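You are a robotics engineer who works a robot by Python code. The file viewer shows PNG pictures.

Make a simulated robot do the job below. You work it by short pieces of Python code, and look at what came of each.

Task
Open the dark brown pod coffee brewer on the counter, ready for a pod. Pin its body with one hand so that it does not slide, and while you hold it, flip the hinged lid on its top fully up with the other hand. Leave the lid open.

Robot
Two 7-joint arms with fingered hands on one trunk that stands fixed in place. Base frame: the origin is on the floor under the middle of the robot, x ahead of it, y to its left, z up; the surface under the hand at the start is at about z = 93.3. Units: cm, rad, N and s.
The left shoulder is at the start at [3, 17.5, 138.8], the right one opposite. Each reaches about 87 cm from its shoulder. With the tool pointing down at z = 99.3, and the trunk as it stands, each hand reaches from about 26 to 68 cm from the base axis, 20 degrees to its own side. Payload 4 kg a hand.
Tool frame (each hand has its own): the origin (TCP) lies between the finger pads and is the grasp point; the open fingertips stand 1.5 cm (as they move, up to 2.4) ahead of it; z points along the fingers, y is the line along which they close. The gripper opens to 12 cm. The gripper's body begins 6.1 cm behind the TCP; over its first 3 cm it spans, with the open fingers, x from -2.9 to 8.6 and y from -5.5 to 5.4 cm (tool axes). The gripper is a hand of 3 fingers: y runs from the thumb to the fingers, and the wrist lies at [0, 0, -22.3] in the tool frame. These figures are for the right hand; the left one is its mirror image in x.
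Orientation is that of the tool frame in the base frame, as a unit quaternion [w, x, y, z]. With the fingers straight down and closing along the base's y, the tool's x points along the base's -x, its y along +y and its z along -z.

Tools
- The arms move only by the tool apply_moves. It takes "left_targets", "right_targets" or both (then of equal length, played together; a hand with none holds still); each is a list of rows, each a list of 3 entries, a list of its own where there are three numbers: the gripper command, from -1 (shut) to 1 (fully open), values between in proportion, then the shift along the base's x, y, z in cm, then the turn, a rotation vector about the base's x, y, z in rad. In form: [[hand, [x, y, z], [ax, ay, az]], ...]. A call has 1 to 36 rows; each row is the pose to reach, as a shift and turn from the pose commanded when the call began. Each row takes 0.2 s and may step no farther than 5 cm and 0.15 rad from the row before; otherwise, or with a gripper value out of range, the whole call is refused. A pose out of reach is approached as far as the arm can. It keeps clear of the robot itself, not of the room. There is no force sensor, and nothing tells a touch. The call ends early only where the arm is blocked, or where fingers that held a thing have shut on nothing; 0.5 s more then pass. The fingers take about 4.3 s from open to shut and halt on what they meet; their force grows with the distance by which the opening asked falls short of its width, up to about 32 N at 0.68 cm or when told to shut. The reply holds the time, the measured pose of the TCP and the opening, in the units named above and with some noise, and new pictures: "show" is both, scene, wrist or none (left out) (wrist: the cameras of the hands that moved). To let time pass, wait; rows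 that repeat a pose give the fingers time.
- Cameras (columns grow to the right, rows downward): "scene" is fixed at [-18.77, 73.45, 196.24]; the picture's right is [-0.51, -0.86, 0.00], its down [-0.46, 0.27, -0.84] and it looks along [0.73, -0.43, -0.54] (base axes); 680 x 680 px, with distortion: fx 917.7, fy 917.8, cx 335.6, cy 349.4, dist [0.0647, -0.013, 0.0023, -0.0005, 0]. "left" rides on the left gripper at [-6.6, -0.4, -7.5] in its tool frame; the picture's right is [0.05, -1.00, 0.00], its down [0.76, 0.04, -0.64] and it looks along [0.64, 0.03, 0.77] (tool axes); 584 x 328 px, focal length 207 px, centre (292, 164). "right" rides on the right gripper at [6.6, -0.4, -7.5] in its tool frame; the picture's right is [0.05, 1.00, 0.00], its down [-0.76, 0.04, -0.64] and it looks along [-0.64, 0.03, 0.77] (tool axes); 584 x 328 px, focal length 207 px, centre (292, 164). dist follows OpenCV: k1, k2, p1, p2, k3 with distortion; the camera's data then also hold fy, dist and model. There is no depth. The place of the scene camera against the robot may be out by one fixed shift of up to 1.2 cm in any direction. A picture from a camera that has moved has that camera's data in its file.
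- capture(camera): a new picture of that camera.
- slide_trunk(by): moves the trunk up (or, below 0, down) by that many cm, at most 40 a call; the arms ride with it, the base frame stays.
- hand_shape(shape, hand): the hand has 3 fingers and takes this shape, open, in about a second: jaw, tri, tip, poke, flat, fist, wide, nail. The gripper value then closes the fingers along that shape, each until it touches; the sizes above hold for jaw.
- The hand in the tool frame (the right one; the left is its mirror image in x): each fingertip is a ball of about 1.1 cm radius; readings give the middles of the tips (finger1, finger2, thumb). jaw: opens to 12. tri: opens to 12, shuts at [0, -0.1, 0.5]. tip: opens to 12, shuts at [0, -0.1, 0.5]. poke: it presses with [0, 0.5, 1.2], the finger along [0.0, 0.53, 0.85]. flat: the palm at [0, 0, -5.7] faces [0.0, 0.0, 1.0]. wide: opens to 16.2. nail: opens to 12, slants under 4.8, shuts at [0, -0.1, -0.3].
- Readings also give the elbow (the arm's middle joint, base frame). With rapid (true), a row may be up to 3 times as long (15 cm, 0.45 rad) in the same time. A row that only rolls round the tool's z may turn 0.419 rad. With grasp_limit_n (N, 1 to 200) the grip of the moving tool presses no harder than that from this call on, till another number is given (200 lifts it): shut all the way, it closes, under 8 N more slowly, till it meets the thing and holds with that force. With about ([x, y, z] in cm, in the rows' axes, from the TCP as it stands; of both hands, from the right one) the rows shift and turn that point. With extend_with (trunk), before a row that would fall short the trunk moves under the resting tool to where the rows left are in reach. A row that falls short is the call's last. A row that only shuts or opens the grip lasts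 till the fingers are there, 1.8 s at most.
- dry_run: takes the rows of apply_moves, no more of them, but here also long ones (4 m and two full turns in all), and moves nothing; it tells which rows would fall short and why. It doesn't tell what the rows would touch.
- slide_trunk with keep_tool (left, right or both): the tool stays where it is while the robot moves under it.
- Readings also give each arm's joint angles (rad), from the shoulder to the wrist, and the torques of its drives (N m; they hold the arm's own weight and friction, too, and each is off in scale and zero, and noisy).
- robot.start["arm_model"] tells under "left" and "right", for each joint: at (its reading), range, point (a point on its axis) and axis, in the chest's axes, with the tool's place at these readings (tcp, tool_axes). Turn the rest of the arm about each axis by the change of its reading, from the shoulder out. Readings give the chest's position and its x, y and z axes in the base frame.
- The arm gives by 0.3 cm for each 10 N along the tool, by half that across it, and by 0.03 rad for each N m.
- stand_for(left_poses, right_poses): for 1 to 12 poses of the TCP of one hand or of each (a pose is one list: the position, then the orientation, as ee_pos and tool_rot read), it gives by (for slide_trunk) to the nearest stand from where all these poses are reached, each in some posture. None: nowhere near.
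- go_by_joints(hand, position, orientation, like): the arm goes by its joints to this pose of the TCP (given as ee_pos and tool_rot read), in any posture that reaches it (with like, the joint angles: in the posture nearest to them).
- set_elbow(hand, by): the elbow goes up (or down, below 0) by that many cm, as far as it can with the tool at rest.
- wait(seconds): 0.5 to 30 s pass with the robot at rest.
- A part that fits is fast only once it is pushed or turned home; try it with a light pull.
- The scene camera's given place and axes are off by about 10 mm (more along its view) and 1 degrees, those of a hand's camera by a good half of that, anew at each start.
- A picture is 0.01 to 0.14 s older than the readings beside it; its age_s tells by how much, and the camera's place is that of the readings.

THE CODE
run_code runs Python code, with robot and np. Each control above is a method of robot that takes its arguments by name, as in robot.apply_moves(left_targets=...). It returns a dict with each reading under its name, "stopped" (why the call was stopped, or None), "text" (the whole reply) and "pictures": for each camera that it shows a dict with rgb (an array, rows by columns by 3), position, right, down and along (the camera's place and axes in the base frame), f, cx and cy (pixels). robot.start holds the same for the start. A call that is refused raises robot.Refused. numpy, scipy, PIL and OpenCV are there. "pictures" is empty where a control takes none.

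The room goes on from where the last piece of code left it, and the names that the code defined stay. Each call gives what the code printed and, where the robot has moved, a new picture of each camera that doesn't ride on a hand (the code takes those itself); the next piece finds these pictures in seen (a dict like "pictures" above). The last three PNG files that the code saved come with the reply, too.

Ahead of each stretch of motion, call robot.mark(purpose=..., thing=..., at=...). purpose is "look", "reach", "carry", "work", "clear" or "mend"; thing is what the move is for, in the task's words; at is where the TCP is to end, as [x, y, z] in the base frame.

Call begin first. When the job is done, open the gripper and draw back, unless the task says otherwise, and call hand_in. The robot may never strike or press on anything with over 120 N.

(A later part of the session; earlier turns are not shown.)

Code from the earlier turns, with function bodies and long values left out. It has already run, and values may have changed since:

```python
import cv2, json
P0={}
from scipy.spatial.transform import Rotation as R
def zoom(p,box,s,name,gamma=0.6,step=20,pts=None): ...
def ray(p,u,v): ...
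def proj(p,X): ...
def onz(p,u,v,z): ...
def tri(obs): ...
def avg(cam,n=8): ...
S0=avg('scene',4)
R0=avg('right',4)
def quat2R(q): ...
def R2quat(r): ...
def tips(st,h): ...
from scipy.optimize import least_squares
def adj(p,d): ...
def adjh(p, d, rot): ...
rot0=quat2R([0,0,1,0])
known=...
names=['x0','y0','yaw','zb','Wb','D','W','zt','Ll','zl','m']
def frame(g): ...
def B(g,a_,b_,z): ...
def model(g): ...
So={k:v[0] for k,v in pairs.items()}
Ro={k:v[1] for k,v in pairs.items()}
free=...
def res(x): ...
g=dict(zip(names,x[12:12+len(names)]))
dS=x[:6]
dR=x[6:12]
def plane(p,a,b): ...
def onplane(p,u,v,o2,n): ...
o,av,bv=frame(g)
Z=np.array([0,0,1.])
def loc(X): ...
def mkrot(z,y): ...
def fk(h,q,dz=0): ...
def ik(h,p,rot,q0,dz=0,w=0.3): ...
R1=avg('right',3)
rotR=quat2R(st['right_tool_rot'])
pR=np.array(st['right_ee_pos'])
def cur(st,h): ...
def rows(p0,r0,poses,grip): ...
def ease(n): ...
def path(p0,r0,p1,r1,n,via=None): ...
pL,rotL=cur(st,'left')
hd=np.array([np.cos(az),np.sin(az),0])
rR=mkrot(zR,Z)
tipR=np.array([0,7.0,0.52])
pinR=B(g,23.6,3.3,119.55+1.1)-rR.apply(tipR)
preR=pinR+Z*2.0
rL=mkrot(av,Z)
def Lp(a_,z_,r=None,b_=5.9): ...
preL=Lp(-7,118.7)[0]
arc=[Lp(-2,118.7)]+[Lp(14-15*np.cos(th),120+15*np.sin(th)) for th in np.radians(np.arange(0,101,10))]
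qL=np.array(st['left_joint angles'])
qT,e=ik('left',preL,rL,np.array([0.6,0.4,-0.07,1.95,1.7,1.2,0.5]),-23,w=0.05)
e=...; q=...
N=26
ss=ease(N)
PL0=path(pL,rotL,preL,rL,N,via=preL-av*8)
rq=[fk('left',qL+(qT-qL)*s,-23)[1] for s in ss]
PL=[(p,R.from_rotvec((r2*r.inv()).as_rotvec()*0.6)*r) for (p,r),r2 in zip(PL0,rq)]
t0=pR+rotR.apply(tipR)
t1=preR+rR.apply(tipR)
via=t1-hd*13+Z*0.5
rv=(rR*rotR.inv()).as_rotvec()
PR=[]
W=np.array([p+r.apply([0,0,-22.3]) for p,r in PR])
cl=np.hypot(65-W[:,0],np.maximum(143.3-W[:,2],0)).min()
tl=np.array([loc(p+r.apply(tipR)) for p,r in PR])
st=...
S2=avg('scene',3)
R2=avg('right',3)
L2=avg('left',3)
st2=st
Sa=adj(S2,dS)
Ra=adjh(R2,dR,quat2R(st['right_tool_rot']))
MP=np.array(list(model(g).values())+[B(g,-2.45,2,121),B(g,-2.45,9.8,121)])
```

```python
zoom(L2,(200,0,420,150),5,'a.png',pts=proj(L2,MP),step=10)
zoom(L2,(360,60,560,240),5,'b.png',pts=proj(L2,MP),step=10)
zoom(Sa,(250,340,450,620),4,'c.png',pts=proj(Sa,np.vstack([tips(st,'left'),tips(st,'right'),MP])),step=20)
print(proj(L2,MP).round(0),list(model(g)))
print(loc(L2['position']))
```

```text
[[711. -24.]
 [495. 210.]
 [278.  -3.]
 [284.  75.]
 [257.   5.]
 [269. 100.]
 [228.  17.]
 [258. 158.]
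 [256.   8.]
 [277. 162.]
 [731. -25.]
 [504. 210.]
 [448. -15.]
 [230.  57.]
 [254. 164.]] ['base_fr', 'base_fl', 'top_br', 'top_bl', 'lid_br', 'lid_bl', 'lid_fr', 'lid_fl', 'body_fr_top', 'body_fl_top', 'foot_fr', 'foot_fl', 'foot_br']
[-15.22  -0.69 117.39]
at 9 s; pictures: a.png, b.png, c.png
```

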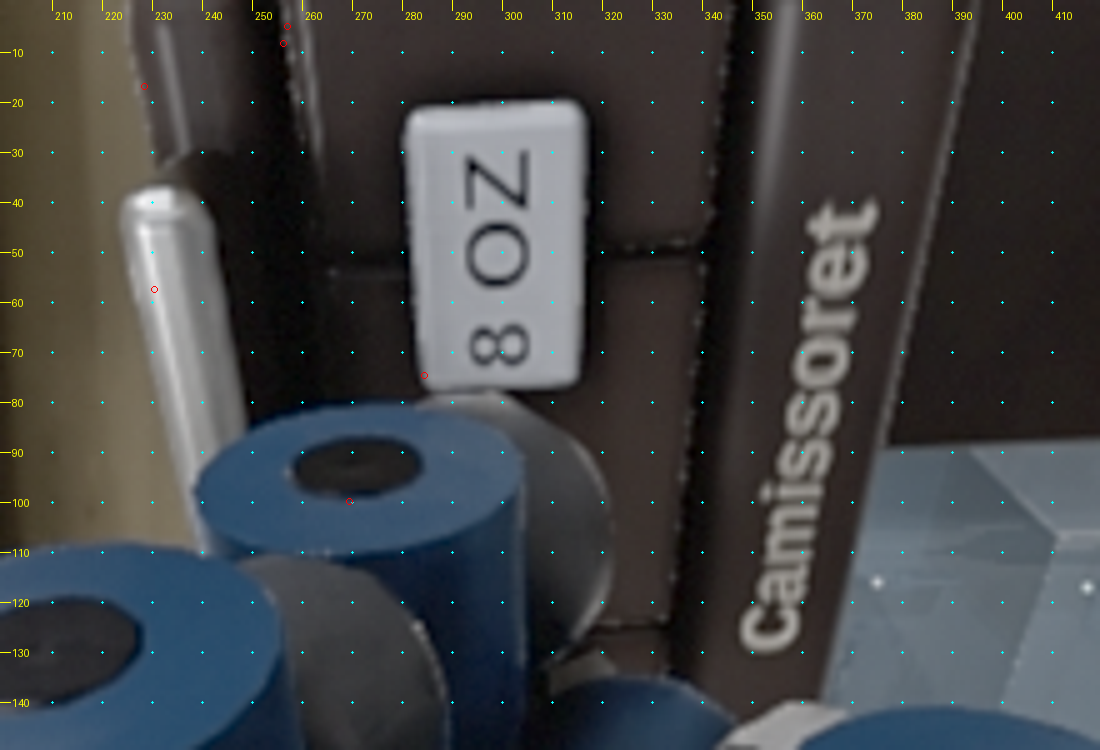

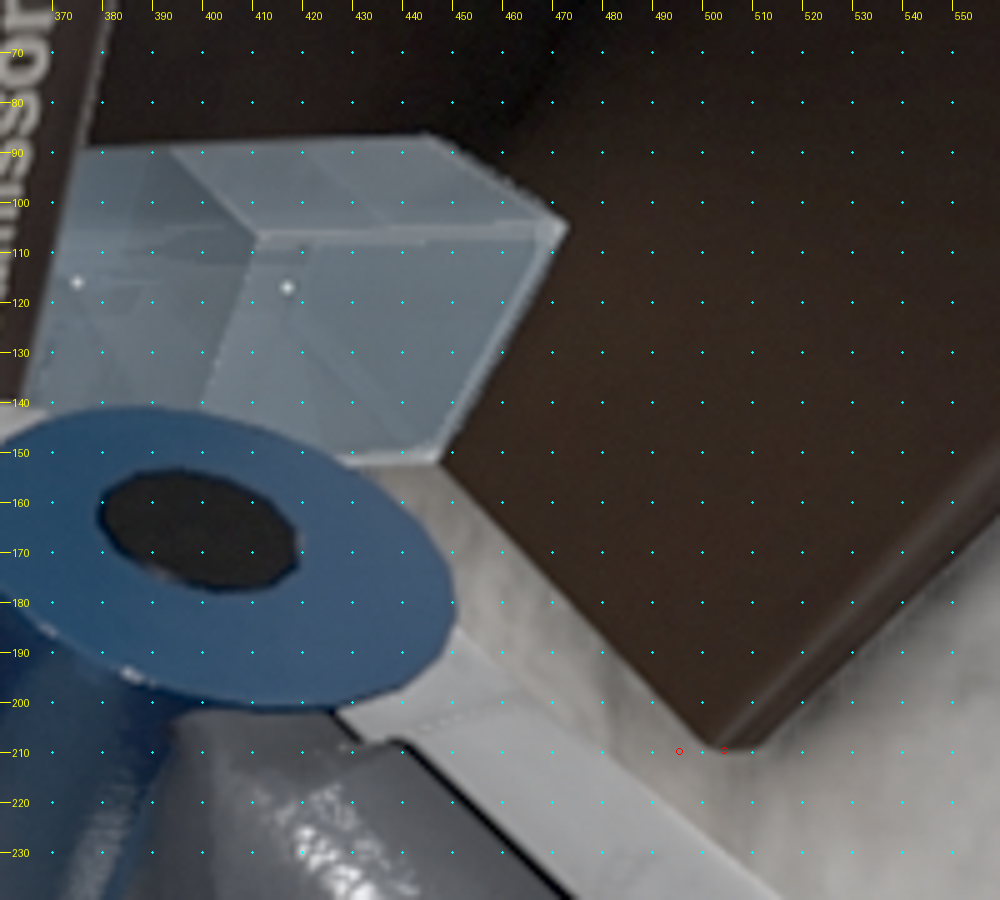

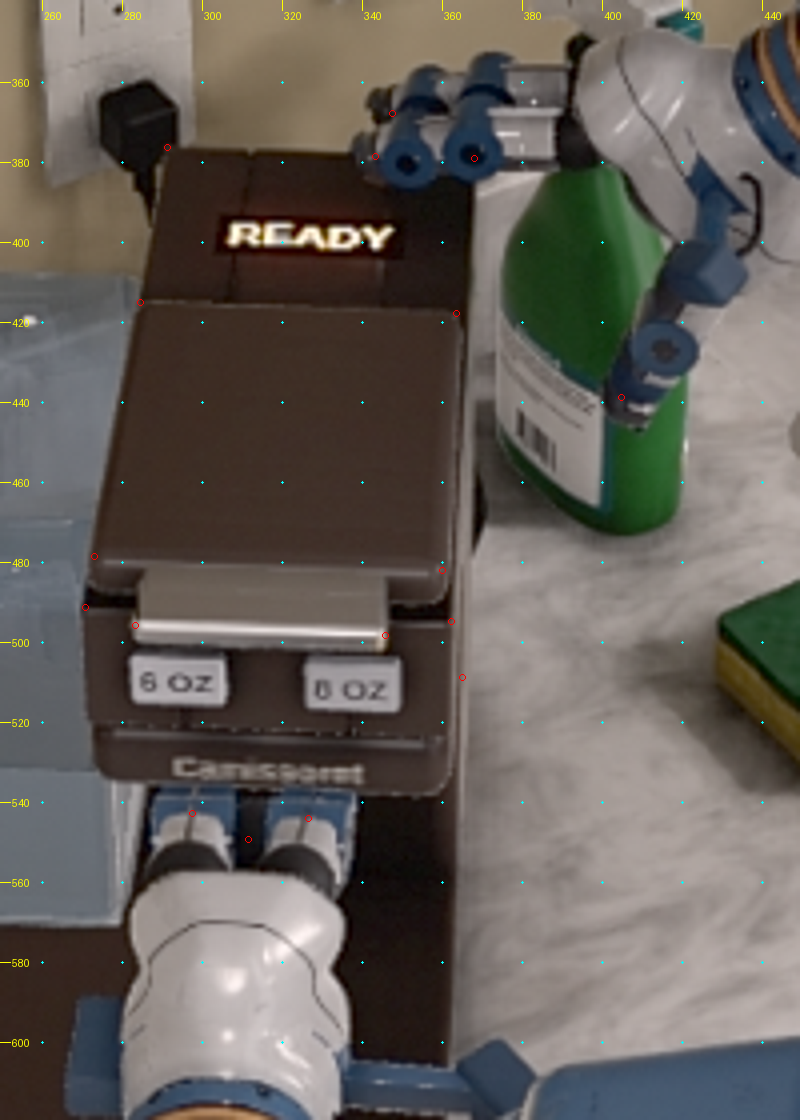

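```python
rL2=quat2R(st2['left_tool_rot']); rR2=quat2R(st2['right_tool_rot']); L0=P0['left']
names2=names+['Lt','ztab','ab']; 
def model2(g):
    M=model(g); M['tab_fr']=B(g,-g['Lt'],g['W']/2-3.85,g['ztab']); M['tab_fl']=B(g,-g['Lt'],g['W']/2+3.85,g['ztab']); return M
obsM={'S':dict(So,tab_fr=(345.7,499.8),tab_fl=(283.7,497.5)),'R0':Ro,'R1':{'top_br':(330,283),'foot_fr':(394,131.5),'foot_br':(319.5,191)},'R2':{'top_br':(331,210.5),'foot_br':(142,86)},'L2':{'base_fl':(502,209),'foot_fl':(510.5,209.5),'tab_fr':(231,40)}}
free2={k:{'S':a,'R0':b} for k,(a,b) in free.items()}
free2['sw_dot']['R2']=(323,286); free2['sw_bl']['R2']=(313,229.5); free2['sw_br']['R2']=(290,267); free2['outlet_tr']['R2']=(375.5,213.5)
free2['outlet_tl']['R1']=(348,317);free2['outlet_tr']['R1']=(323,317)
free2.update(b8tr={'S':(349.5,505),'L2':(281.5,22)},b8br={'S':(349.5,517.3),'L2':(316.5,20.5)},b8bl={'S':(326,516.3),'L2':(315,76.5)},
 C={'S':(293,531),'L2':(353,129.5)},t={'S':(340.5,533),'L2':(368,40.5)},seam={'S':(337,523),'L2':(340,49)},seam2={'S':(295,521.5),'L2':(333,124.5)},
 tank1={'S':(280,571.3),'L2':(473,105)},tank2={'S':(229,569.7),'L2':(447,152)},
 rd1={'S':(351,404),'R2':(387,83)},rd2={'S':(351.5,394.5),'R2':(372,131)},rd3={'S':(303,402.7),'R2':(433,41)})
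discs=[((96.5,108.5),(455,143)),((63.5,147.5),(471,183)),((508.5,170),(110,195))]
s0=robot.start
known2=known+[(tips(st2,'right')[0],(343,378.5)),(tips(st2,'right')[1],(347,367.5))]
def cams(x): return {'S':adj(S0,x[:6]),'R0':adjh(R0,x[6:12],rot0),'R1':adjh(R1,x[6:12],rot0),'R2':adjh(R2,x[6:12],rR2),'L2':adjh(L2,x[12:18],rL2),'L0':adjh(L0,x[12:18],rot0)}
n2=len(names2)
def res2(x):
    C=cams(x); g=dict(zip(names2,x[18:18+n2])); M=model2(g); F=x[18+n2:].reshape(-1,3)
    r=[x[:3]/1.0,x[3:6]/0.015,x[6:9]/0.5,x[9:12]/0.009,x[12:15]/0.5,x[15:18]/0.009,[g['ab']]]
    for X,uv in known2: r.append((proj(C['S'],X)[0]-uv)/2.5)
    for c,ob in obsM.items():
        for k,uv in ob.items(): r.append((proj(C[c],M[k])[0]-uv)/(1.5 if c in('L2','R2') else 0.9))
    for X,ob in zip(F,free2.values()):
        for c,uv in ob.items(): r.append((proj(C[c],X)[0]-uv)/(1.5 if c in('L2','R2') else 1))
    for X,(ul,ur) in zip(F[-3:],discs):
        r.append((proj(C['R0'],rot0.apply(X)+s0['right_ee_pos'])[0]-ur)/3); r.append((proj(C['L0'],rot0.apply(X*[-1,1,1])+s0['left_ee_pos'])[0]-ul)/3)
    r.append((F[-3:,0]-[2.85,2.85,1.5])/0.2)
    return np.concatenate(r)
xi=np.r_[dS,dR,np.zeros(6)]; C=cams(xi)
x0=np.r_[xi,[g[k] for k in names],2.45,120.7,0,np.ravel([tri([(C[c],*uv) for c,uv in ob.items()])[0] for ob in free2.values()]),2.8,5.9,-1.5,2.9,5,-3.5,1.5,-5.3,-3.3]
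sol=least_squares(res2,x0,loss='soft_l1'); x=sol.x; g2=dict(zip(names2,x[18:18+n2]))
print(sol.cost,x[:18].round(3)); print({k:round(float(v),3) for k,v in g2.items()})
for k,v in model2(g2).items(): print(k,loc(v))
for k,v in zip(free2,x[18+n2:].reshape(-1,3)): print(k,loc(v))
print(x[-9:].round(2)); print(sol.fun.round(1))
```

```text
Traceback (most recent call last):
  File "code15", line 33, in <module>
    sol=least_squares(res2,x0,loss='soft_l1'); x=sol.x; g2=dict(zip(names2,x[18:18+n2]))
  File "code15", line 24, in res2
    for k,uv in ob.items(): r.append((proj(C[c],M[k])[0]-uv)/(1.5 if c in('L2','R2') else 0.9))
                                                ~^^^
KeyError: 'ready'
at 9 s; pictures: none, as the robot has not moved
```

```python
keys=set(model(g))|{'tab_fr','tab_fl'}
obsM={c:{k:v for k,v in ob.items() if k in keys} for c,ob in obsM.items()}
sol=least_squares(res2,x0,loss='soft_l1',x_scale='jac',max_nfev=60); x=sol.x; g2=dict(zip(names2,x[18:18+n2]))
print(sol.cost,x[:18].round(3)); print({k:round(float(v),3) for k,v in g2.items()})
for k,v in model2(g2).items(): print(k,loc(v))
for k,v in zip(free2,x[18+n2:].reshape(-1,3)): print(k,loc(v))
print(x[-9:].round(2)); print(sol.fun.round(1))
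```

```text
13.53173702511808 [-4.100e-01  1.970e-01  1.074e+00 -4.000e-03 -9.000e-03 -1.500e-02
  4.330e-01  3.560e-01 -6.500e-02 -4.000e-03 -1.000e-02 -7.000e-03
  1.136e+00  3.560e-01  2.130e-01  4.000e-03 -1.000e-03 -9.000e-03]
{'x0': 55.784, 'y0': 24.278, 'yaw': -0.605, 'zb': 94.542, 'Wb': 20.567, 'D': 26.557, 'W': 11.747, 'zt': 119.649, 'Ll': 14.037, 'zl': 121.456, 'm': 0.342, 'Lt': 2.494, 'ztab': 120.895, 'ab': -0.0}
base_fr [-0.32  0.19 94.54]
base_fl [-0.27 20.75 94.54]
top_br [ 26.24   0.13 119.65]
top_bl [ 26.27  11.87 119.65]
lid_br [ 13.72   0.5  121.46]
lid_bl [ 13.75  11.56 121.46]
lid_fr [3.0000e-02 5.3000e-01 1.2146e+02]
lid_fl [5.0000e-02 1.1590e+01 1.2146e+02]
body_fr_top [ -0.32   0.19 119.65]
body_fl_top [ -0.29  11.93 119.65]
foot_fr [-0.32  0.19 93.5 ]
foot_fl [-0.27 20.75 93.5 ]
foot_br [26.24  0.13 93.6 ]
tab_fr [ -2.81   2.22 120.89]
tab_fl [ -2.79   9.92 120.89]
ready [ 20.38   6.06 119.9 ]
outlet_bl [ 37.88  18.22 109.82]
outlet_tl [ 38.28  18.44 120.92]
outlet_tr [ 41.79  12.61 121.09]
sw_bl [ 45.7    6.7  114.68]
sw_br [ 49.83   1.05 114.55]
sw_dot [ 49.09   2.03 120.05]
sponge1 [ 27.29 -10.28  96.11]
sponge2 [ 19.78 -15.43  95.87]
sponge3 [ 23.37 -20.46  96.03]
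sponge4 [ 30.88 -15.25  96.42]
b8tr [ -0.83   1.78 118.34]
b8br [ -0.95   1.79 116.37]
b8bl [ -0.95   4.81 116.38]
C [ -0.49   9.2  113.19]
t [ -0.47   2.98 113.15]
seam [ -0.37   3.4  114.79]
seam2 [ -0.29   8.86 114.75]
tank1 [ 9.92 12.63 95.17]
tank2 [10.29 20.45 94.79]
rd1 [ 19.15   2.47 119.89]
rd2 [ 21.62   2.51 119.89]
rd3 [ 19.24   9.49 119.81]
[ 2.88  6.4  -1.04  2.91  5.52 -3.26  1.55 -5.61 -3.11]
[-0.4  0.2  1.1 -0.3 -0.6 -1.   0.9  0.7 -0.1 -0.4 -1.1 -0.8  2.3  0.7
  0.4  0.4 -0.1 -1.1 -0.   0.3  0.2  0.   0.2 -0.4 -0.4  0.  -0.3  0.4
 -0.1  0.6 -0.1  0.7  0.   0.4  0.5 -0.3 -0.  -0.1  0.1  0.6 -0.2  0.
  0.6 -0.4 -0.2 -0.7  0.6  0.9 -0.7 -0.5 -0.3  0.1 -0.1  0.  -0.2  0.2
  0.1 -0.3  0.1  0.2  0.   0.5  0.7 -0.   0.4 -0.3 -0.5  0.  -0.1  0.7
  0.6 -0.7  0.4  0.2  0.4 -0.   0.1 -0.4 -0.4  0.8 -0.7 -0.4 -0.3 -1.2
 -0.9  0.2 -0.5  0.4  0.9 -0.1  0.3  0.5 -0.2 -0.1 -0.3 -0.1 -0.1 -0.
 -0.3 -0.  -0.1  0.  -0.2  0.   0.3  0.2  0.6 -0.2  0.1  0.1 -0.3  0.4
 -0.1 -0.4  0.   0.3  0.   0.  -0.1  0.3  0.1 -0.2  0.  -0.2 -0.1  0.4
  0.  -0.4  0.3  0.   0.1  0.3  0.4 -0.2  0.1 -0.1 -0.1 -0.1 -0.3 -0.1
 -0.1 -0.1 -0.2  0.   0.   0.   0.  -0.  -0.  -0.  -0.1  0.  -0.   0.
  0.  -0.2  0.  -0.  -0.1 -0.1  0.  -0.  -0.1 -0.1  0.1 -0.1 -0.1 -0.3
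  0.1 -0.  -0.2  0.  -0.   0.   0.   0.4 -0.3  0.2  0.4 -0.   0.2 -0.2
 -0.1  0.  -0.2  0.2  0.2 -0.   0.2  0.1  0.1 -0.   0.1  0.   0.  -0.
  0.1  0.   0.1 -0.1 -0.3 -0.1  0.3  0.3 -0.1  0.2  0.2 -0.5  0.1 -0.4
  0.   0.1  0.3  0.2]
at 9 s; pictures: none, as the robot has not moved
```

```python
dS,dR,dL=x[:6],x[6:12],x[12:18]
def jac(h,q):
    p0,r0,_=fk(h,q,-23); J=np.zeros((6,7))
    for i in range(7):
        d=np.array(q,float); d[i]+=1e-4; p,r,_=fk(h,d,-23); J[:3,i]=(p-p0)/1e-4/100; J[3:,i]=(r*r0.inv()).as_rotvec()/1e-4
    return J,r0
def force(h,s,sref,tip):
    J,r=jac(h,s[h+'_joint angles']); c=r.apply(tip)/100
    Jc=J[:3]+np.cross(J[3:].T,c).T
    dt=np.array(s[h+'_joint torques'])-np.array(sref[h+'_joint torques']); w=1/np.array([.4,.6,.3,.3,.1,.1,.1])
    return np.linalg.lstsq(Jc.T*w[:,None],dt*w,rcond=None)[0].round(1),dt.round(2)
robot.mark(purpose='work',thing='pin the body of the brewer',at=(preR-Z*2.4).round(1).tolist())
st=robot.apply_moves(right_targets=[[1,[0,0,-d],[0,0,0]] for d in [0.6,1.2,1.6,1.9,2.15,2.4]])
print(st['text']); print(force('right',st,st2,tipR)); print([loc(t) for t in tips(st,'right')])
cR=preR-Z*2.4
R3=avg('right',2); zoom(R3,(0,0,584,328),2,'b.png',step=40)
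```

```text
time: 10.8
left_ee_pos: [52.91, 33.14, 117.63]
left_tool_rot: [0.625, 0.627, 0.33, 0.329]
left_gripper_width: 0.01
left_shape: jaw
left_fingertips: [[-1.69, 0.28, 0.32], [1.7, 0.34, 0.35], [0.01, -0.13, -0.22]]
left_joint angles: [0.668, 0.38, -0.024, 1.93, 1.635, 1.22, -2.583]
left_joint torques: [-2.63, -12.22, 2.81, -3.99, 0.62, 0.86, 0.0]
left_elbow: [15.48, 37.05, 140.18]
right_ee_pos: [74.0, 9.63, 115.32]
right_tool_rot: [0.153, 0.326, 0.844, 0.398]
right_gripper_width: 12.0
right_shape: jaw
right_fingertips: [[1.48, 7.3, 0.37], [-1.49, 7.23, 0.44], [0.06, -7.17, 0.31]]
right_joint angles: [-0.255, 1.117, 0.134, 0.686, 0.068, 0.71, -0.703]
right_joint torques: [-5.67, -17.56, 2.37, -4.08, 0.2, -0.21, 0.01]
right_elbow: [33.07, -13.83, 129.36]
right joints allow a turn about the tool's z of: [4.014, -2.618]
trunk travel left (down, up): [-21.9, 32.1]
chest position: [0.02, 0.09, 115.77]
chest axes: [[1.0, 0.0, -0.0001], [0.0, 1.0, 0.0], [0.0001, 0.0, 1.0]]
(array([-0.1,  0.2, -3.2]), array([ 0.88,  2.36, -0.42,  1.68, -0.27,  0.55, -0.02]))
[array([ 22.19,   3.54, 120.72]), array([ 25.14,   3.15, 120.61]), array([ 22.35,  -5.82, 109.59])]
at 11 s; pictures: scene, b.png
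```

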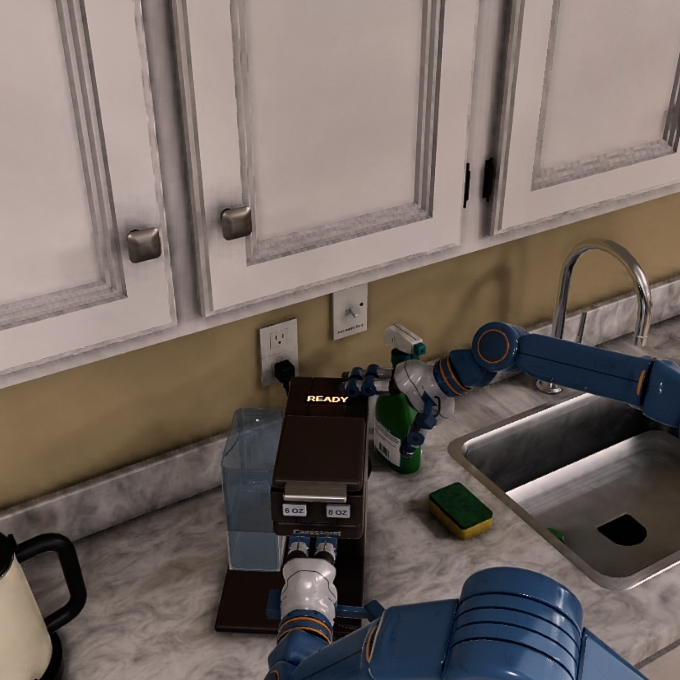

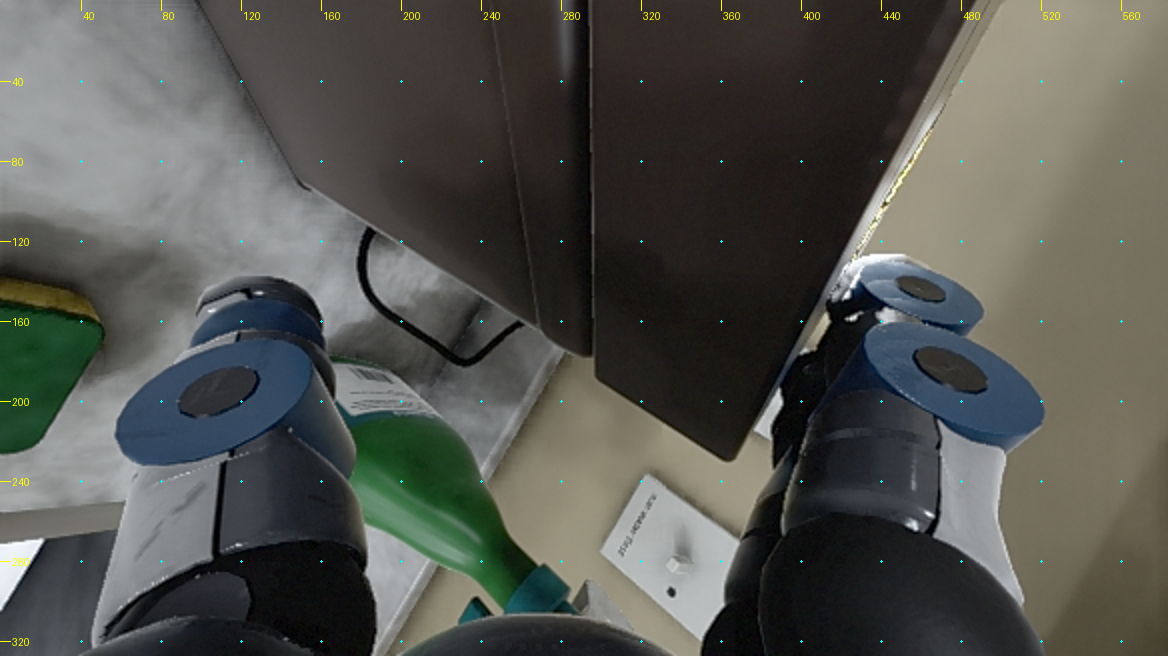

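```python
tipL=np.array([0,0.3,0.35])
tL=tips(st,'left')[:2].mean(0); print(loc(tL))
dl=B(g,-2.6,6.05,118.65)-tL
sN=[0.1,0.3,0.52,0.72,0.87,0.96,1]
robot.mark(purpose='reach',thing='tab of the hinged lid, while pinning the body',at=(np.array(st['left_ee_pos'])+dl).round(1).tolist())
st=robot.apply_moves(right_targets=[[1,[0,0,-min(0.9,0.25*(i+1))],[0,0,0]] for i in range(7)],left_targets=[[-1,(dl*s).tolist(),[0,0,0]] for s in sN])
cR=cR-Z*0.9; cTip=np.array([-2.6,118.65])
print(st['text']); print(force('right',st,st2,tipR),force('left',st,st2,tipL)); print([loc(t) for t in tips(st,'right')],[loc(t) for t in tips(st,'left')])
st4=st
def look(extra=None):
    global La,Ra,Sa
    La=adjh(avg('left',2),dL,quat2R(st['left_tool_rot'])); Ra=adjh(avg('right',2),dR,quat2R(st['right_tool_rot'])); Sa=adj(avg('scene',2),dS)
    zoom(La,(0,0,584,328),2,'a.png',step=40,pts=None if extra is None else proj(La,extra)); zoom(Ra,(0,0,584,328),2,'b.png',step=40); zoom(Sa,(200,260,460,650),3,'c.png',pts=proj(Sa,MP if extra is None else np.vstack([MP,extra])))
look()
```

```text
[ -7.37   5.86 117.94]
time: 12.7
left_ee_pos: [56.78, 30.64, 118.42]
left_tool_rot: [0.625, 0.626, 0.33, 0.329]
left_gripper_width: 0.01
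left_shape: jaw
left_fingertips: [[-1.85, 0.59, 0.47], [1.8, 0.58, 0.44], [-0.02, -0.58, 0.07]]
left_joint angles: [0.595, 0.426, 0.016, 1.866, 1.693, 1.124, -2.569]
left_joint torques: [-3.65, -13.29, 4.26, -4.79, 0.88, 1.31, -0.05]
left_elbow: [17.16, 36.22, 139.78]
right_ee_pos: [73.99, 9.71, 115.11]
right_tool_rot: [0.158, 0.325, 0.84, 0.405]
right_gripper_width: 11.95
right_shape: jaw
right_fingertips: [[1.5, 7.14, 0.45], [-1.51, 7.23, 0.41], [0.06, -7.17, 0.31]]
right_joint angles: [-0.244, 1.11, 0.148, 0.716, 0.077, 0.67, -0.719]
right_joint torques: [-3.02, -10.86, 0.4, -0.08, -0.74, 1.36, 0.01]
right_elbow: [33.42, -13.85, 129.33]
left joints allow a turn about the tool's z of: [0.349, -5.585]
right joints allow a turn about the tool's z of: [4.014, -2.618]
trunk travel left (down, up): [-21.9, 32.1]
chest position: [-0.08, -0.07, 115.86]
chest axes: [[1.0, 0.0, 0.0007], [0.0, 1.0, -0.0003], [-0.0007, 0.0003, 1.0]]
(array([ -0.8,  -0.5, -12.2]), array([ 3.53,  9.06, -2.39,  5.68, -1.21,  2.12, -0.02])) (array([ 2. , -1.3,  2.5]), array([-1.06, -0.71,  1.52, -0.68,  0.31,  0.47, -0.09]))
[array([ 22.09,   3.47, 120.42]), array([ 25.08,   3.08, 120.52]), array([ 22.32,  -5.66, 109.3 ])] [array([ -2.63,   4.14, 119.01]), array([ -2.67,   7.79, 119.  ]), array([ -3.04,   5.97, 117.84])]
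at 13 s; pictures: scene, a.png, b.png, c.png
```

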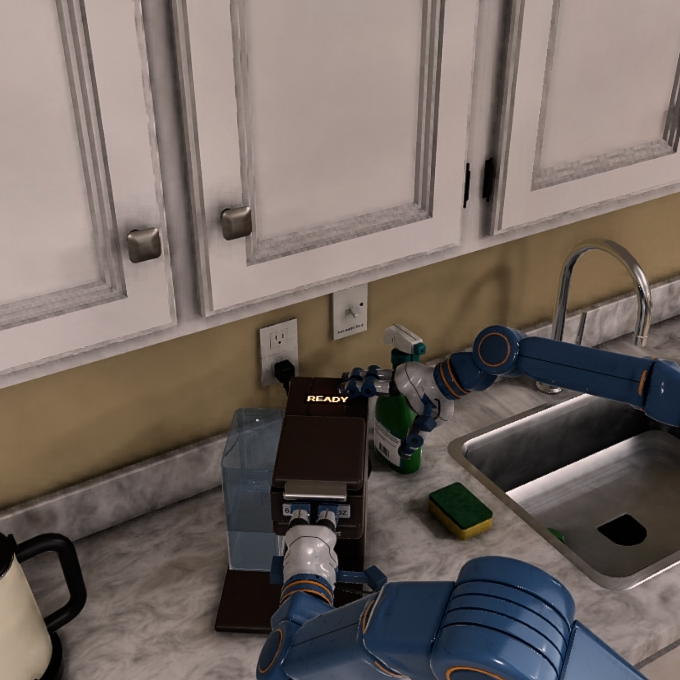

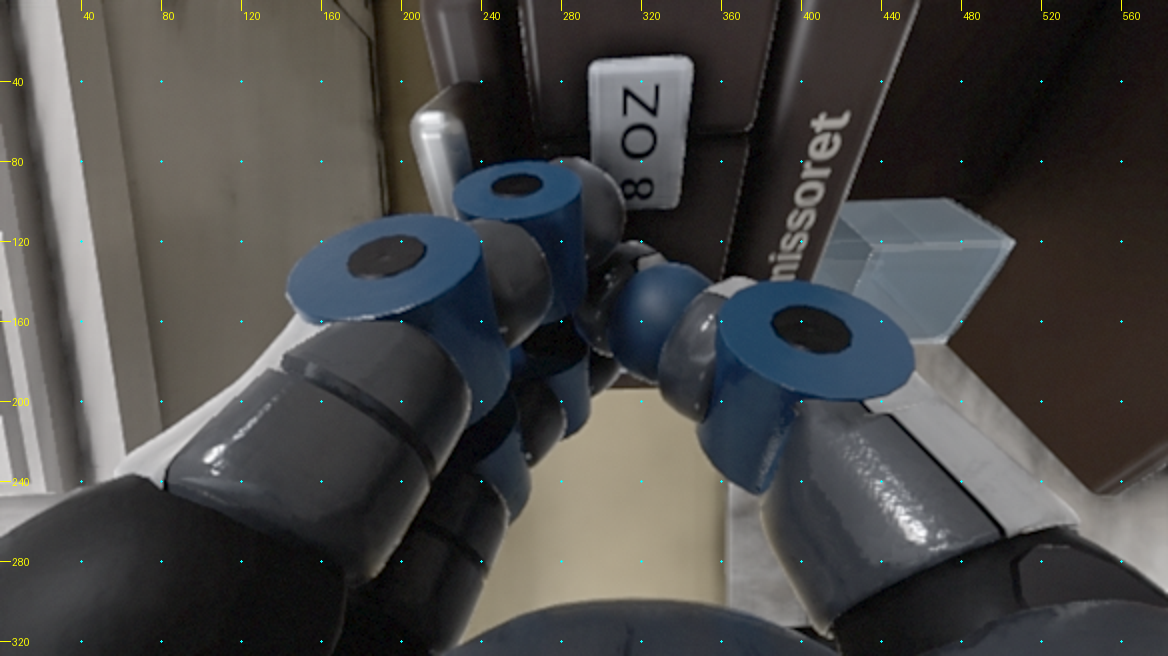

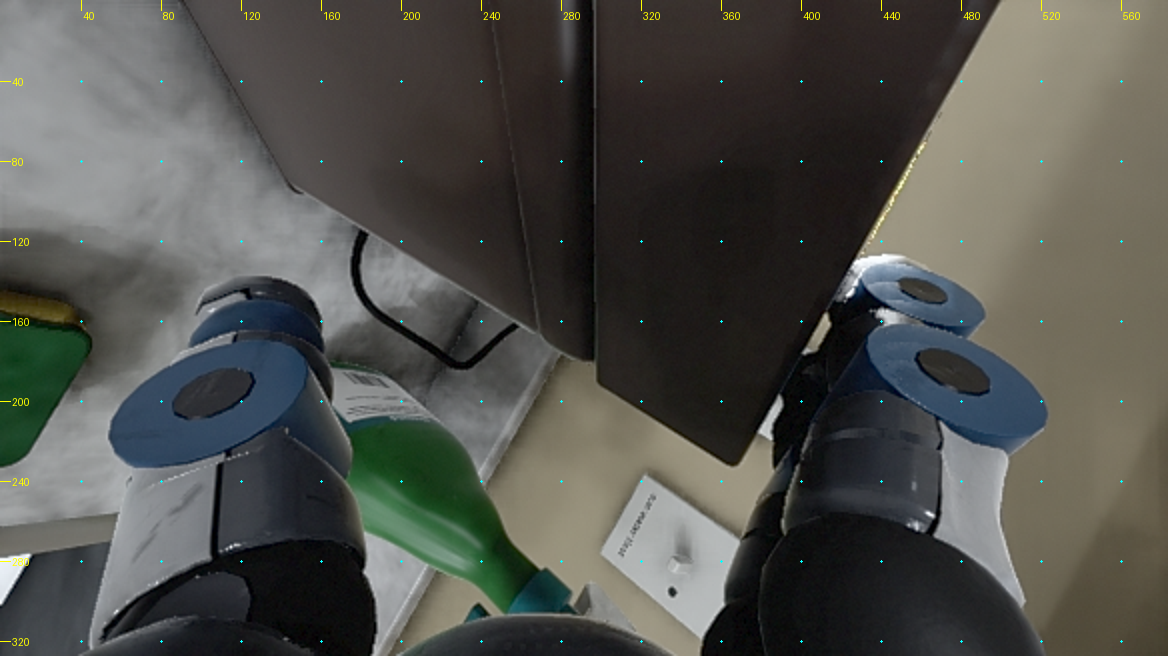

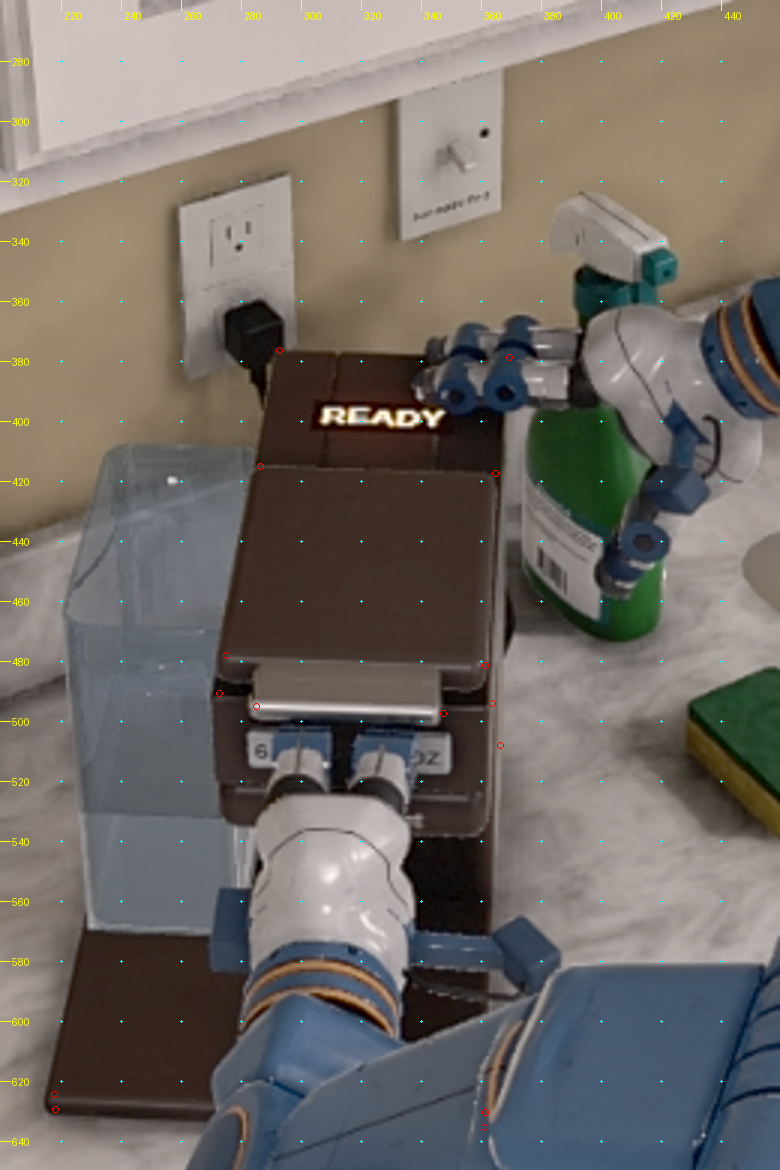

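```python
H=np.array([13.4,120.3]); cTip=np.array([-2.65,119.0])
def arcp(deg,r=14.8): th=np.radians(deg); return H+r*np.array([-np.cos(th),np.sin(th)])
def lmove(ps):
    global st,cTip
    st=robot.apply_moves(left_targets=[[-1,(av*(p[0]-cTip[0])+Z*(p[1]-cTip[1])).tolist(),[0,0,0]] for p in ps]); cTip=np.array(ps[-1])
    print(st['text']); print(force('right',st,st2,tipR),force('left',st,st4,tipL)); print([loc(t) for t in tips(st,'right')],[loc(t) for t in tips(st,'left')],cTip)
ps=[(-2.5,119.35),(-2.25,119.85),(-1.95,120.5),(-1.6,121.3)]+[arcp(d) for d in [8,13,19,25,31,37,43,49,55,60,65,69,72]]
robot.mark(purpose='work',thing='flip the hinged lid up',at=B(g,ps[-1][0]-0.45,6,ps[-1][1]-0.6).round(1).tolist())
lmove(ps); st5=st; look()
```

```text
time: 16.6
left_ee_pos: [66.12, 24.34, 133.87]
left_tool_rot: [0.626, 0.625, 0.329, 0.33]
left_gripper_width: 0.01
left_shape: jaw
left_fingertips: [[-1.67, 0.61, 0.42], [1.69, 0.65, 0.59], [0.02, -0.44, 0.0]]
left_joint angles: [0.333, 0.396, 0.101, 1.48, 1.555, 0.782, -2.098]
left_joint torques: [-3.58, -11.48, 3.85, -5.22, 0.67, 0.32, -0.06]
left_elbow: [18.4, 32.22, 141.52]
right_ee_pos: [74.11, 9.79, 115.42]
right_tool_rot: [0.16, 0.325, 0.839, 0.407]
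right_gripper_width: 11.95
right_shape: jaw
right_fingertips: [[1.43, 7.01, 0.5], [-1.52, 6.91, 0.5], [0.06, -7.17, 0.31]]
right_joint angles: [-0.244, 1.114, 0.15, 0.709, 0.077, 0.674, -0.719]
right_joint torques: [-1.9, -8.66, -0.91, 0.71, -1.15, 2.19, 0.06]
right_elbow: [33.1, -13.72, 129.69]
left joints allow a turn about the tool's z of: [0.873, -5.061]
trunk travel left (down, up): [-21.9, 32.1]
chest position: [-0.11, -0.06, 115.86]
chest axes: [[1.0, 0.0, 0.001], [0.0, 1.0, -0.0004], [-0.001, 0.0004, 1.0]]
(array([ -3.4,  -2.9, -15. ]), array([ 4.65, 11.26, -3.7 ,  6.47, -1.62,  2.95,  0.03])) (array([ 6.8, -0.3, -1.8]), array([ 0.07,  1.81, -0.41, -0.43, -0.21, -0.99, -0.01]))
[array([ 22.21,   3.53, 120.62]), array([ 25.12,   3.06, 120.55]), array([ 22.38,  -5.49, 109.59])] [array([  8.58,   4.43, 134.48]), array([  8.75,   7.79, 134.52]), array([  8.16,   6.12, 133.43])] [  8.82654848 134.37563644]
at 17 s; pictures: scene, a.png, b.png, c.png
```

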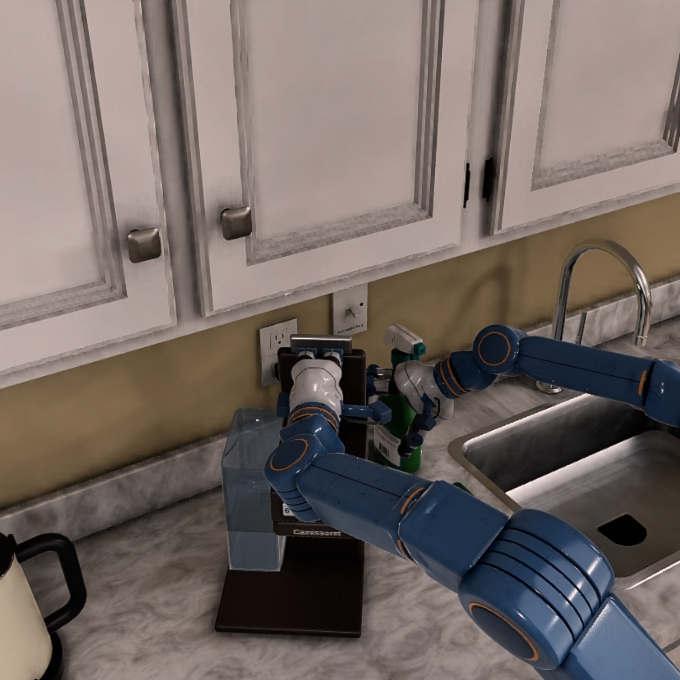

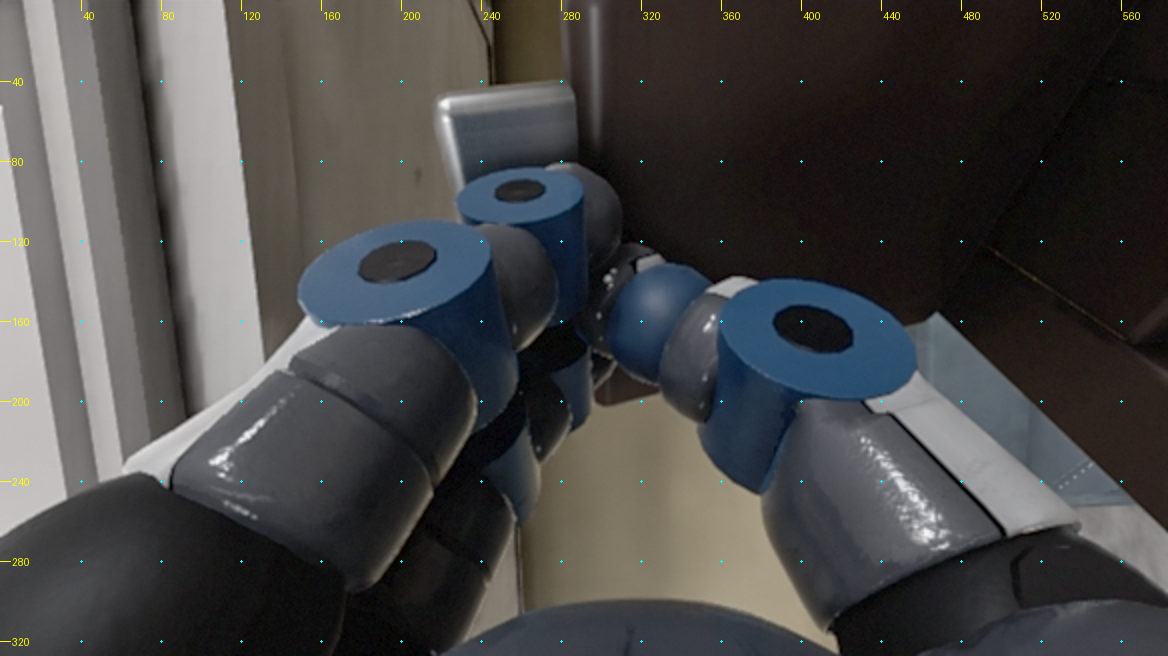

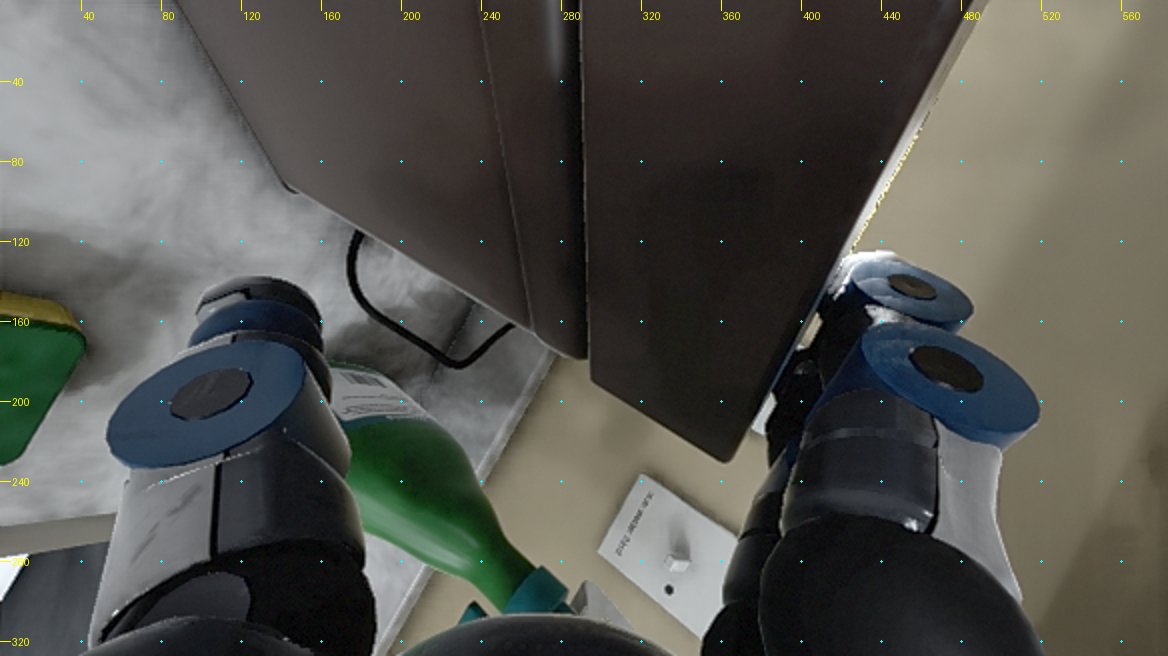

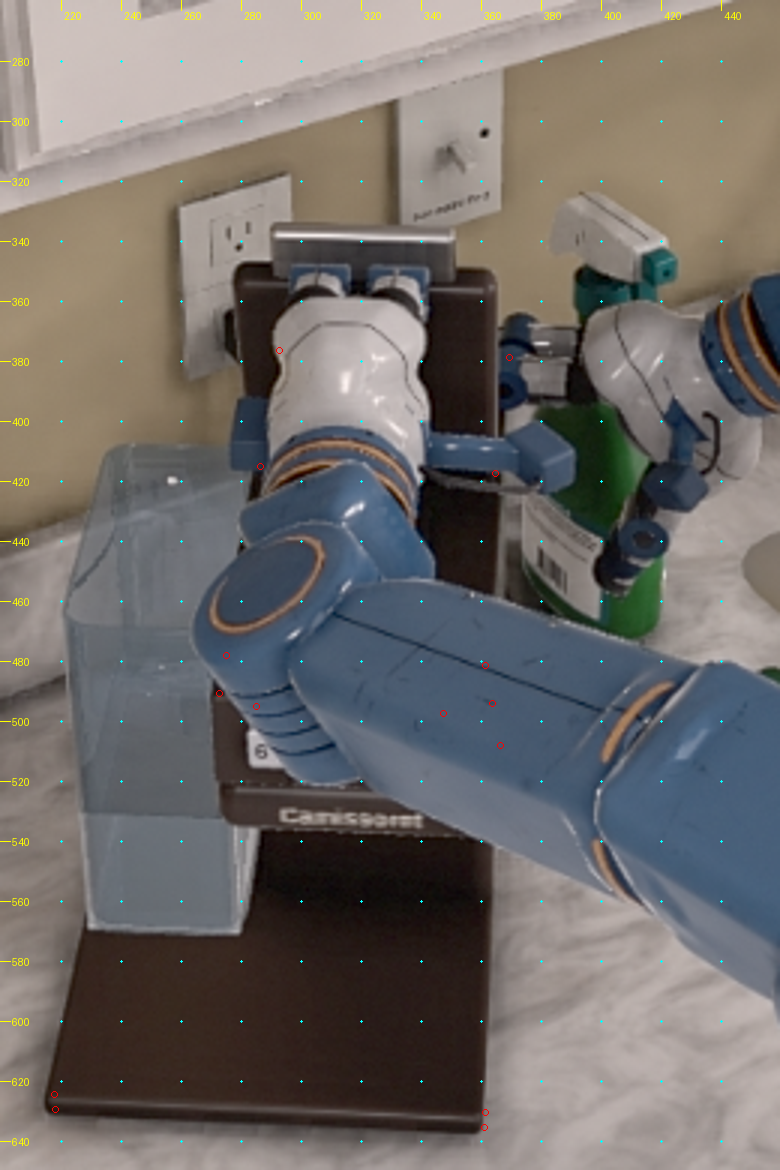

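```python
X,e=tri([(Sa,351.3,338),(La,220,49)]); print('tab tip',loc(X),e)
for n_,uv,b_ in [('tab tip',(219,49),2.22),('tab root',(285,41),2.22),('lid l top',(298,202),11.7),('lid l bot',(464,156),11.7)]: print(n_,loc(onplane(La,*uv,o+bv*b_,bv)))
zoom(La,(280,0,584,260),4,'a.png',gamma=0.4)
print('cabinet bottom',[onplane(La,*uv,np.array([66,0,0]),np.array([1,0,0])).round(1) for uv in [(113,10),(130,170)]], [onz(La,*uv,143.4).round(1) for uv in [(113,10),(130,170),(243,40),(262,300)]])
```

```text
tab tip [  9.98   2.18 136.71] [0.02, 0.02]
tab tip [ 10.11   2.22 136.79]
tab root [ 11.05   2.22 134.21]
lid l top [ 10.13  11.7  133.94]
lid l bot [ 14.42  11.7  120.14]
cabinet bottom [array([ 66. ,  18.1, 141.3]), array([ 66. ,  24.7, 141.3])] [array([ 68.6,  16.4, 143.4]), array([ 68.5,  25. , 143.4]), array([ 98.3,   3.8, 143.4]), array([102.1,  59.9, 143.4])]
at 17 s; pictures: a.png
```

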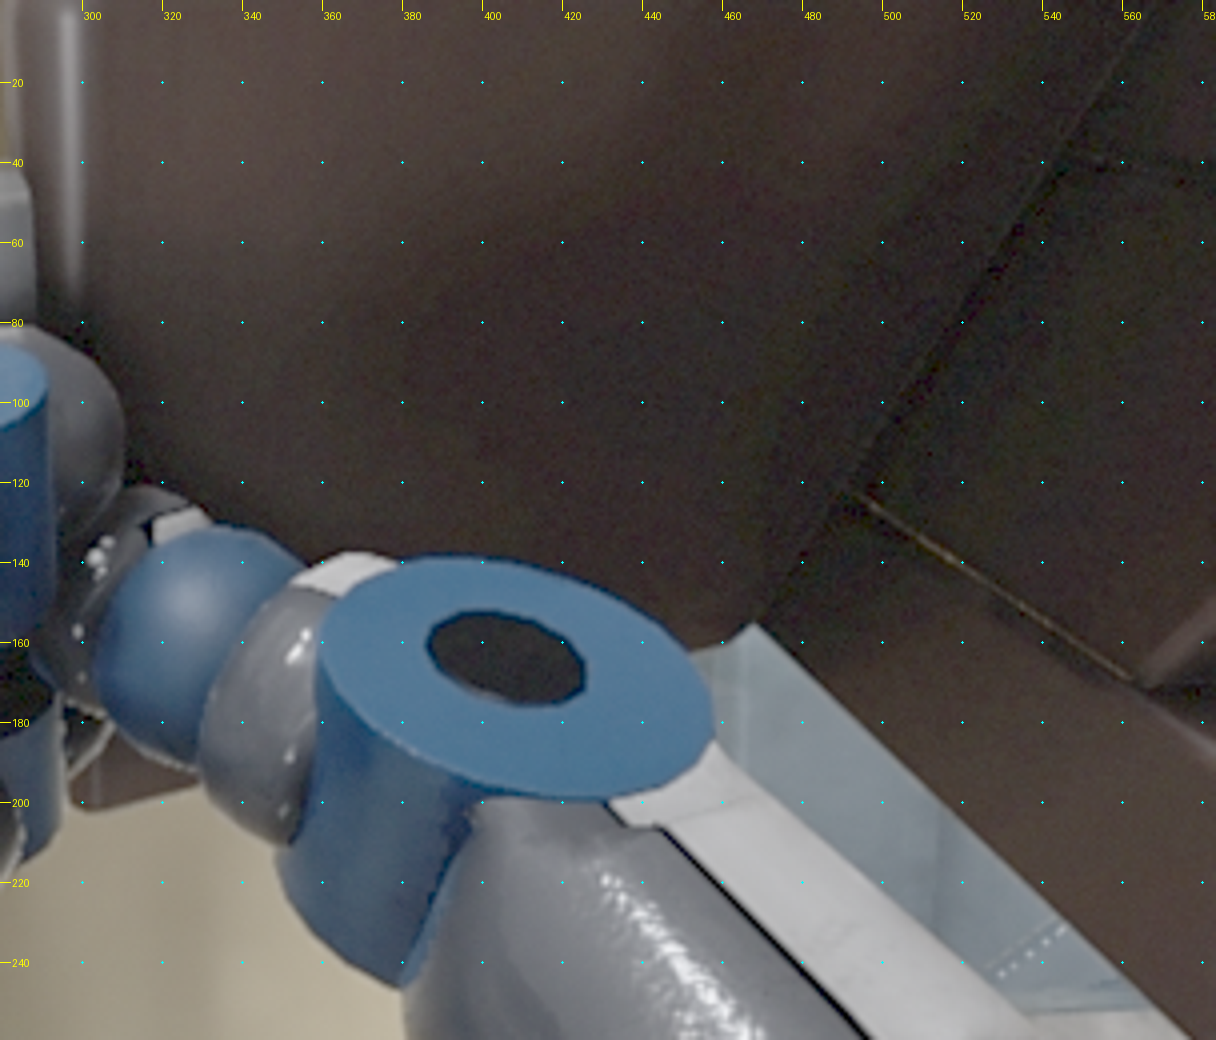

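```python
H=np.array([13.8,120.5]); d=cTip-H; ang=np.degrees(np.arctan2(d[1],-d[0])); rad=np.linalg.norm(d); print(ang,rad)
def shift(p,ref,box=(210,575,370,645)):
    a=cv2.cvtColor(ref['rgb'].astype(np.float32),cv2.COLOR_RGB2GRAY); b=cv2.cvtColor(p['rgb'].astype(np.float32),cv2.COLOR_RGB2GRAY)
    def edge(im):
        pr=im[620:648,320:345].mean(1); gq=np.clip(np.diff(pr),0,None)**3; return (gq*np.arange(len(gq))).sum()/gq.sum()
    return round(float(edge(b)-edge(a)),2)
def step(dd,n=2):
    global st,cTip,ang
    ps=[arcp(ang+dd*(i+1)/n,rad) for i in range(n)]; ang+=dd
    st=robot.apply_moves(left_targets=[[-1,(av*(p[0]-cTip[0])+Z*(p[1]-cTip[1])).tolist(),[0,0,0]] for p in ps],show='scene'); cTip=ps[-1]
    lag=cTip[0]-0.45-loc(st['left_ee_pos'])[0]; F=force('left',st,st5,tipL); sh=shift(st['pictures']['scene'],S0)
    print(round(ang,1),'lag',round(lag,2),'F',round(F[0]@av,1),F,'tip',loc(tips(st,'left')[:2].mean(0)),'R',force('right',st,st2,tipR)[0],'shift',sh,st['stopped'])
    return lag,F[0]@av,sh
robot.mark(purpose='work',thing='flip the hinged lid fully up',at=B(g,16,6,134.5).round(1).tolist())
for dd in [3,4,4,4,4,4]:
    lag,F,sh=step(dd)
    if lag>0.55 or F>7 or abs(sh)>0.8 or st['stopped']: break
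look()
```

```text
70.28077113633051 14.740030754273613
73.3 lag 0.12 F -1.1 (array([-0.8,  0.8,  1.5]), array([-0.06, -1.63,  0.02, -0.6 ,  0.2 ,  0.1 , -0.01])) tip [  9.59   6.04 134.7 ] R [ -2.1  -1.9 -15.2] shift -0.3 None
77.3 lag -0.09 F -0.2 (array([-0.2,  0.1,  1. ]), array([-0.7 , -0.99, -0.03, -0.96, -0.05,  0.09,  0.09])) tip [ 10.85   6.18 135.1 ] R [ -2.7  -2.4 -14.7] shift -0.29 None
81.3 lag -0.12 F -0.5 (array([-0.5,  0.2,  1. ]), array([-0.39, -1.49,  0.13, -0.36,  0.08,  0.07, -0.01])) tip [ 11.9    6.15 135.18] R [ -1.6  -1.7 -14.4] shift -0.36 None
85.3 lag -0.05 F -0.9 (array([-1.1,  0. , -2.8]), array([ 0.13,  0.74, -0.89,  1.19, -0.5 , -0.2 , -0.02])) tip [ 12.43   6.22 134.7 ] R [ -3.4  -2.7 -14.5] shift -0.28 None
89.3 lag -0.02 F -0.3 (array([0. , 0.5, 1.7]), array([-0.51, -1.95,  0.1 , -0.94,  0.14,  0.02, -0.01])) tip [ 13.62   6.12 134.91] R [ -1.4  -1.5 -14.6] shift -0.25 None
93.3 lag 0.48 F 7.9 (array([ 7.1, -3.6,  2.8]), array([-2.91, -0.76,  2.09, -1.05,  0.33, -0.04,  0.01])) tip [ 14.13   6.11 135.03] R [ -4.9  -2.  -14. ] shift -0.02 None
at 28 s; pictures: scene, a.png, b.png, c.png
```

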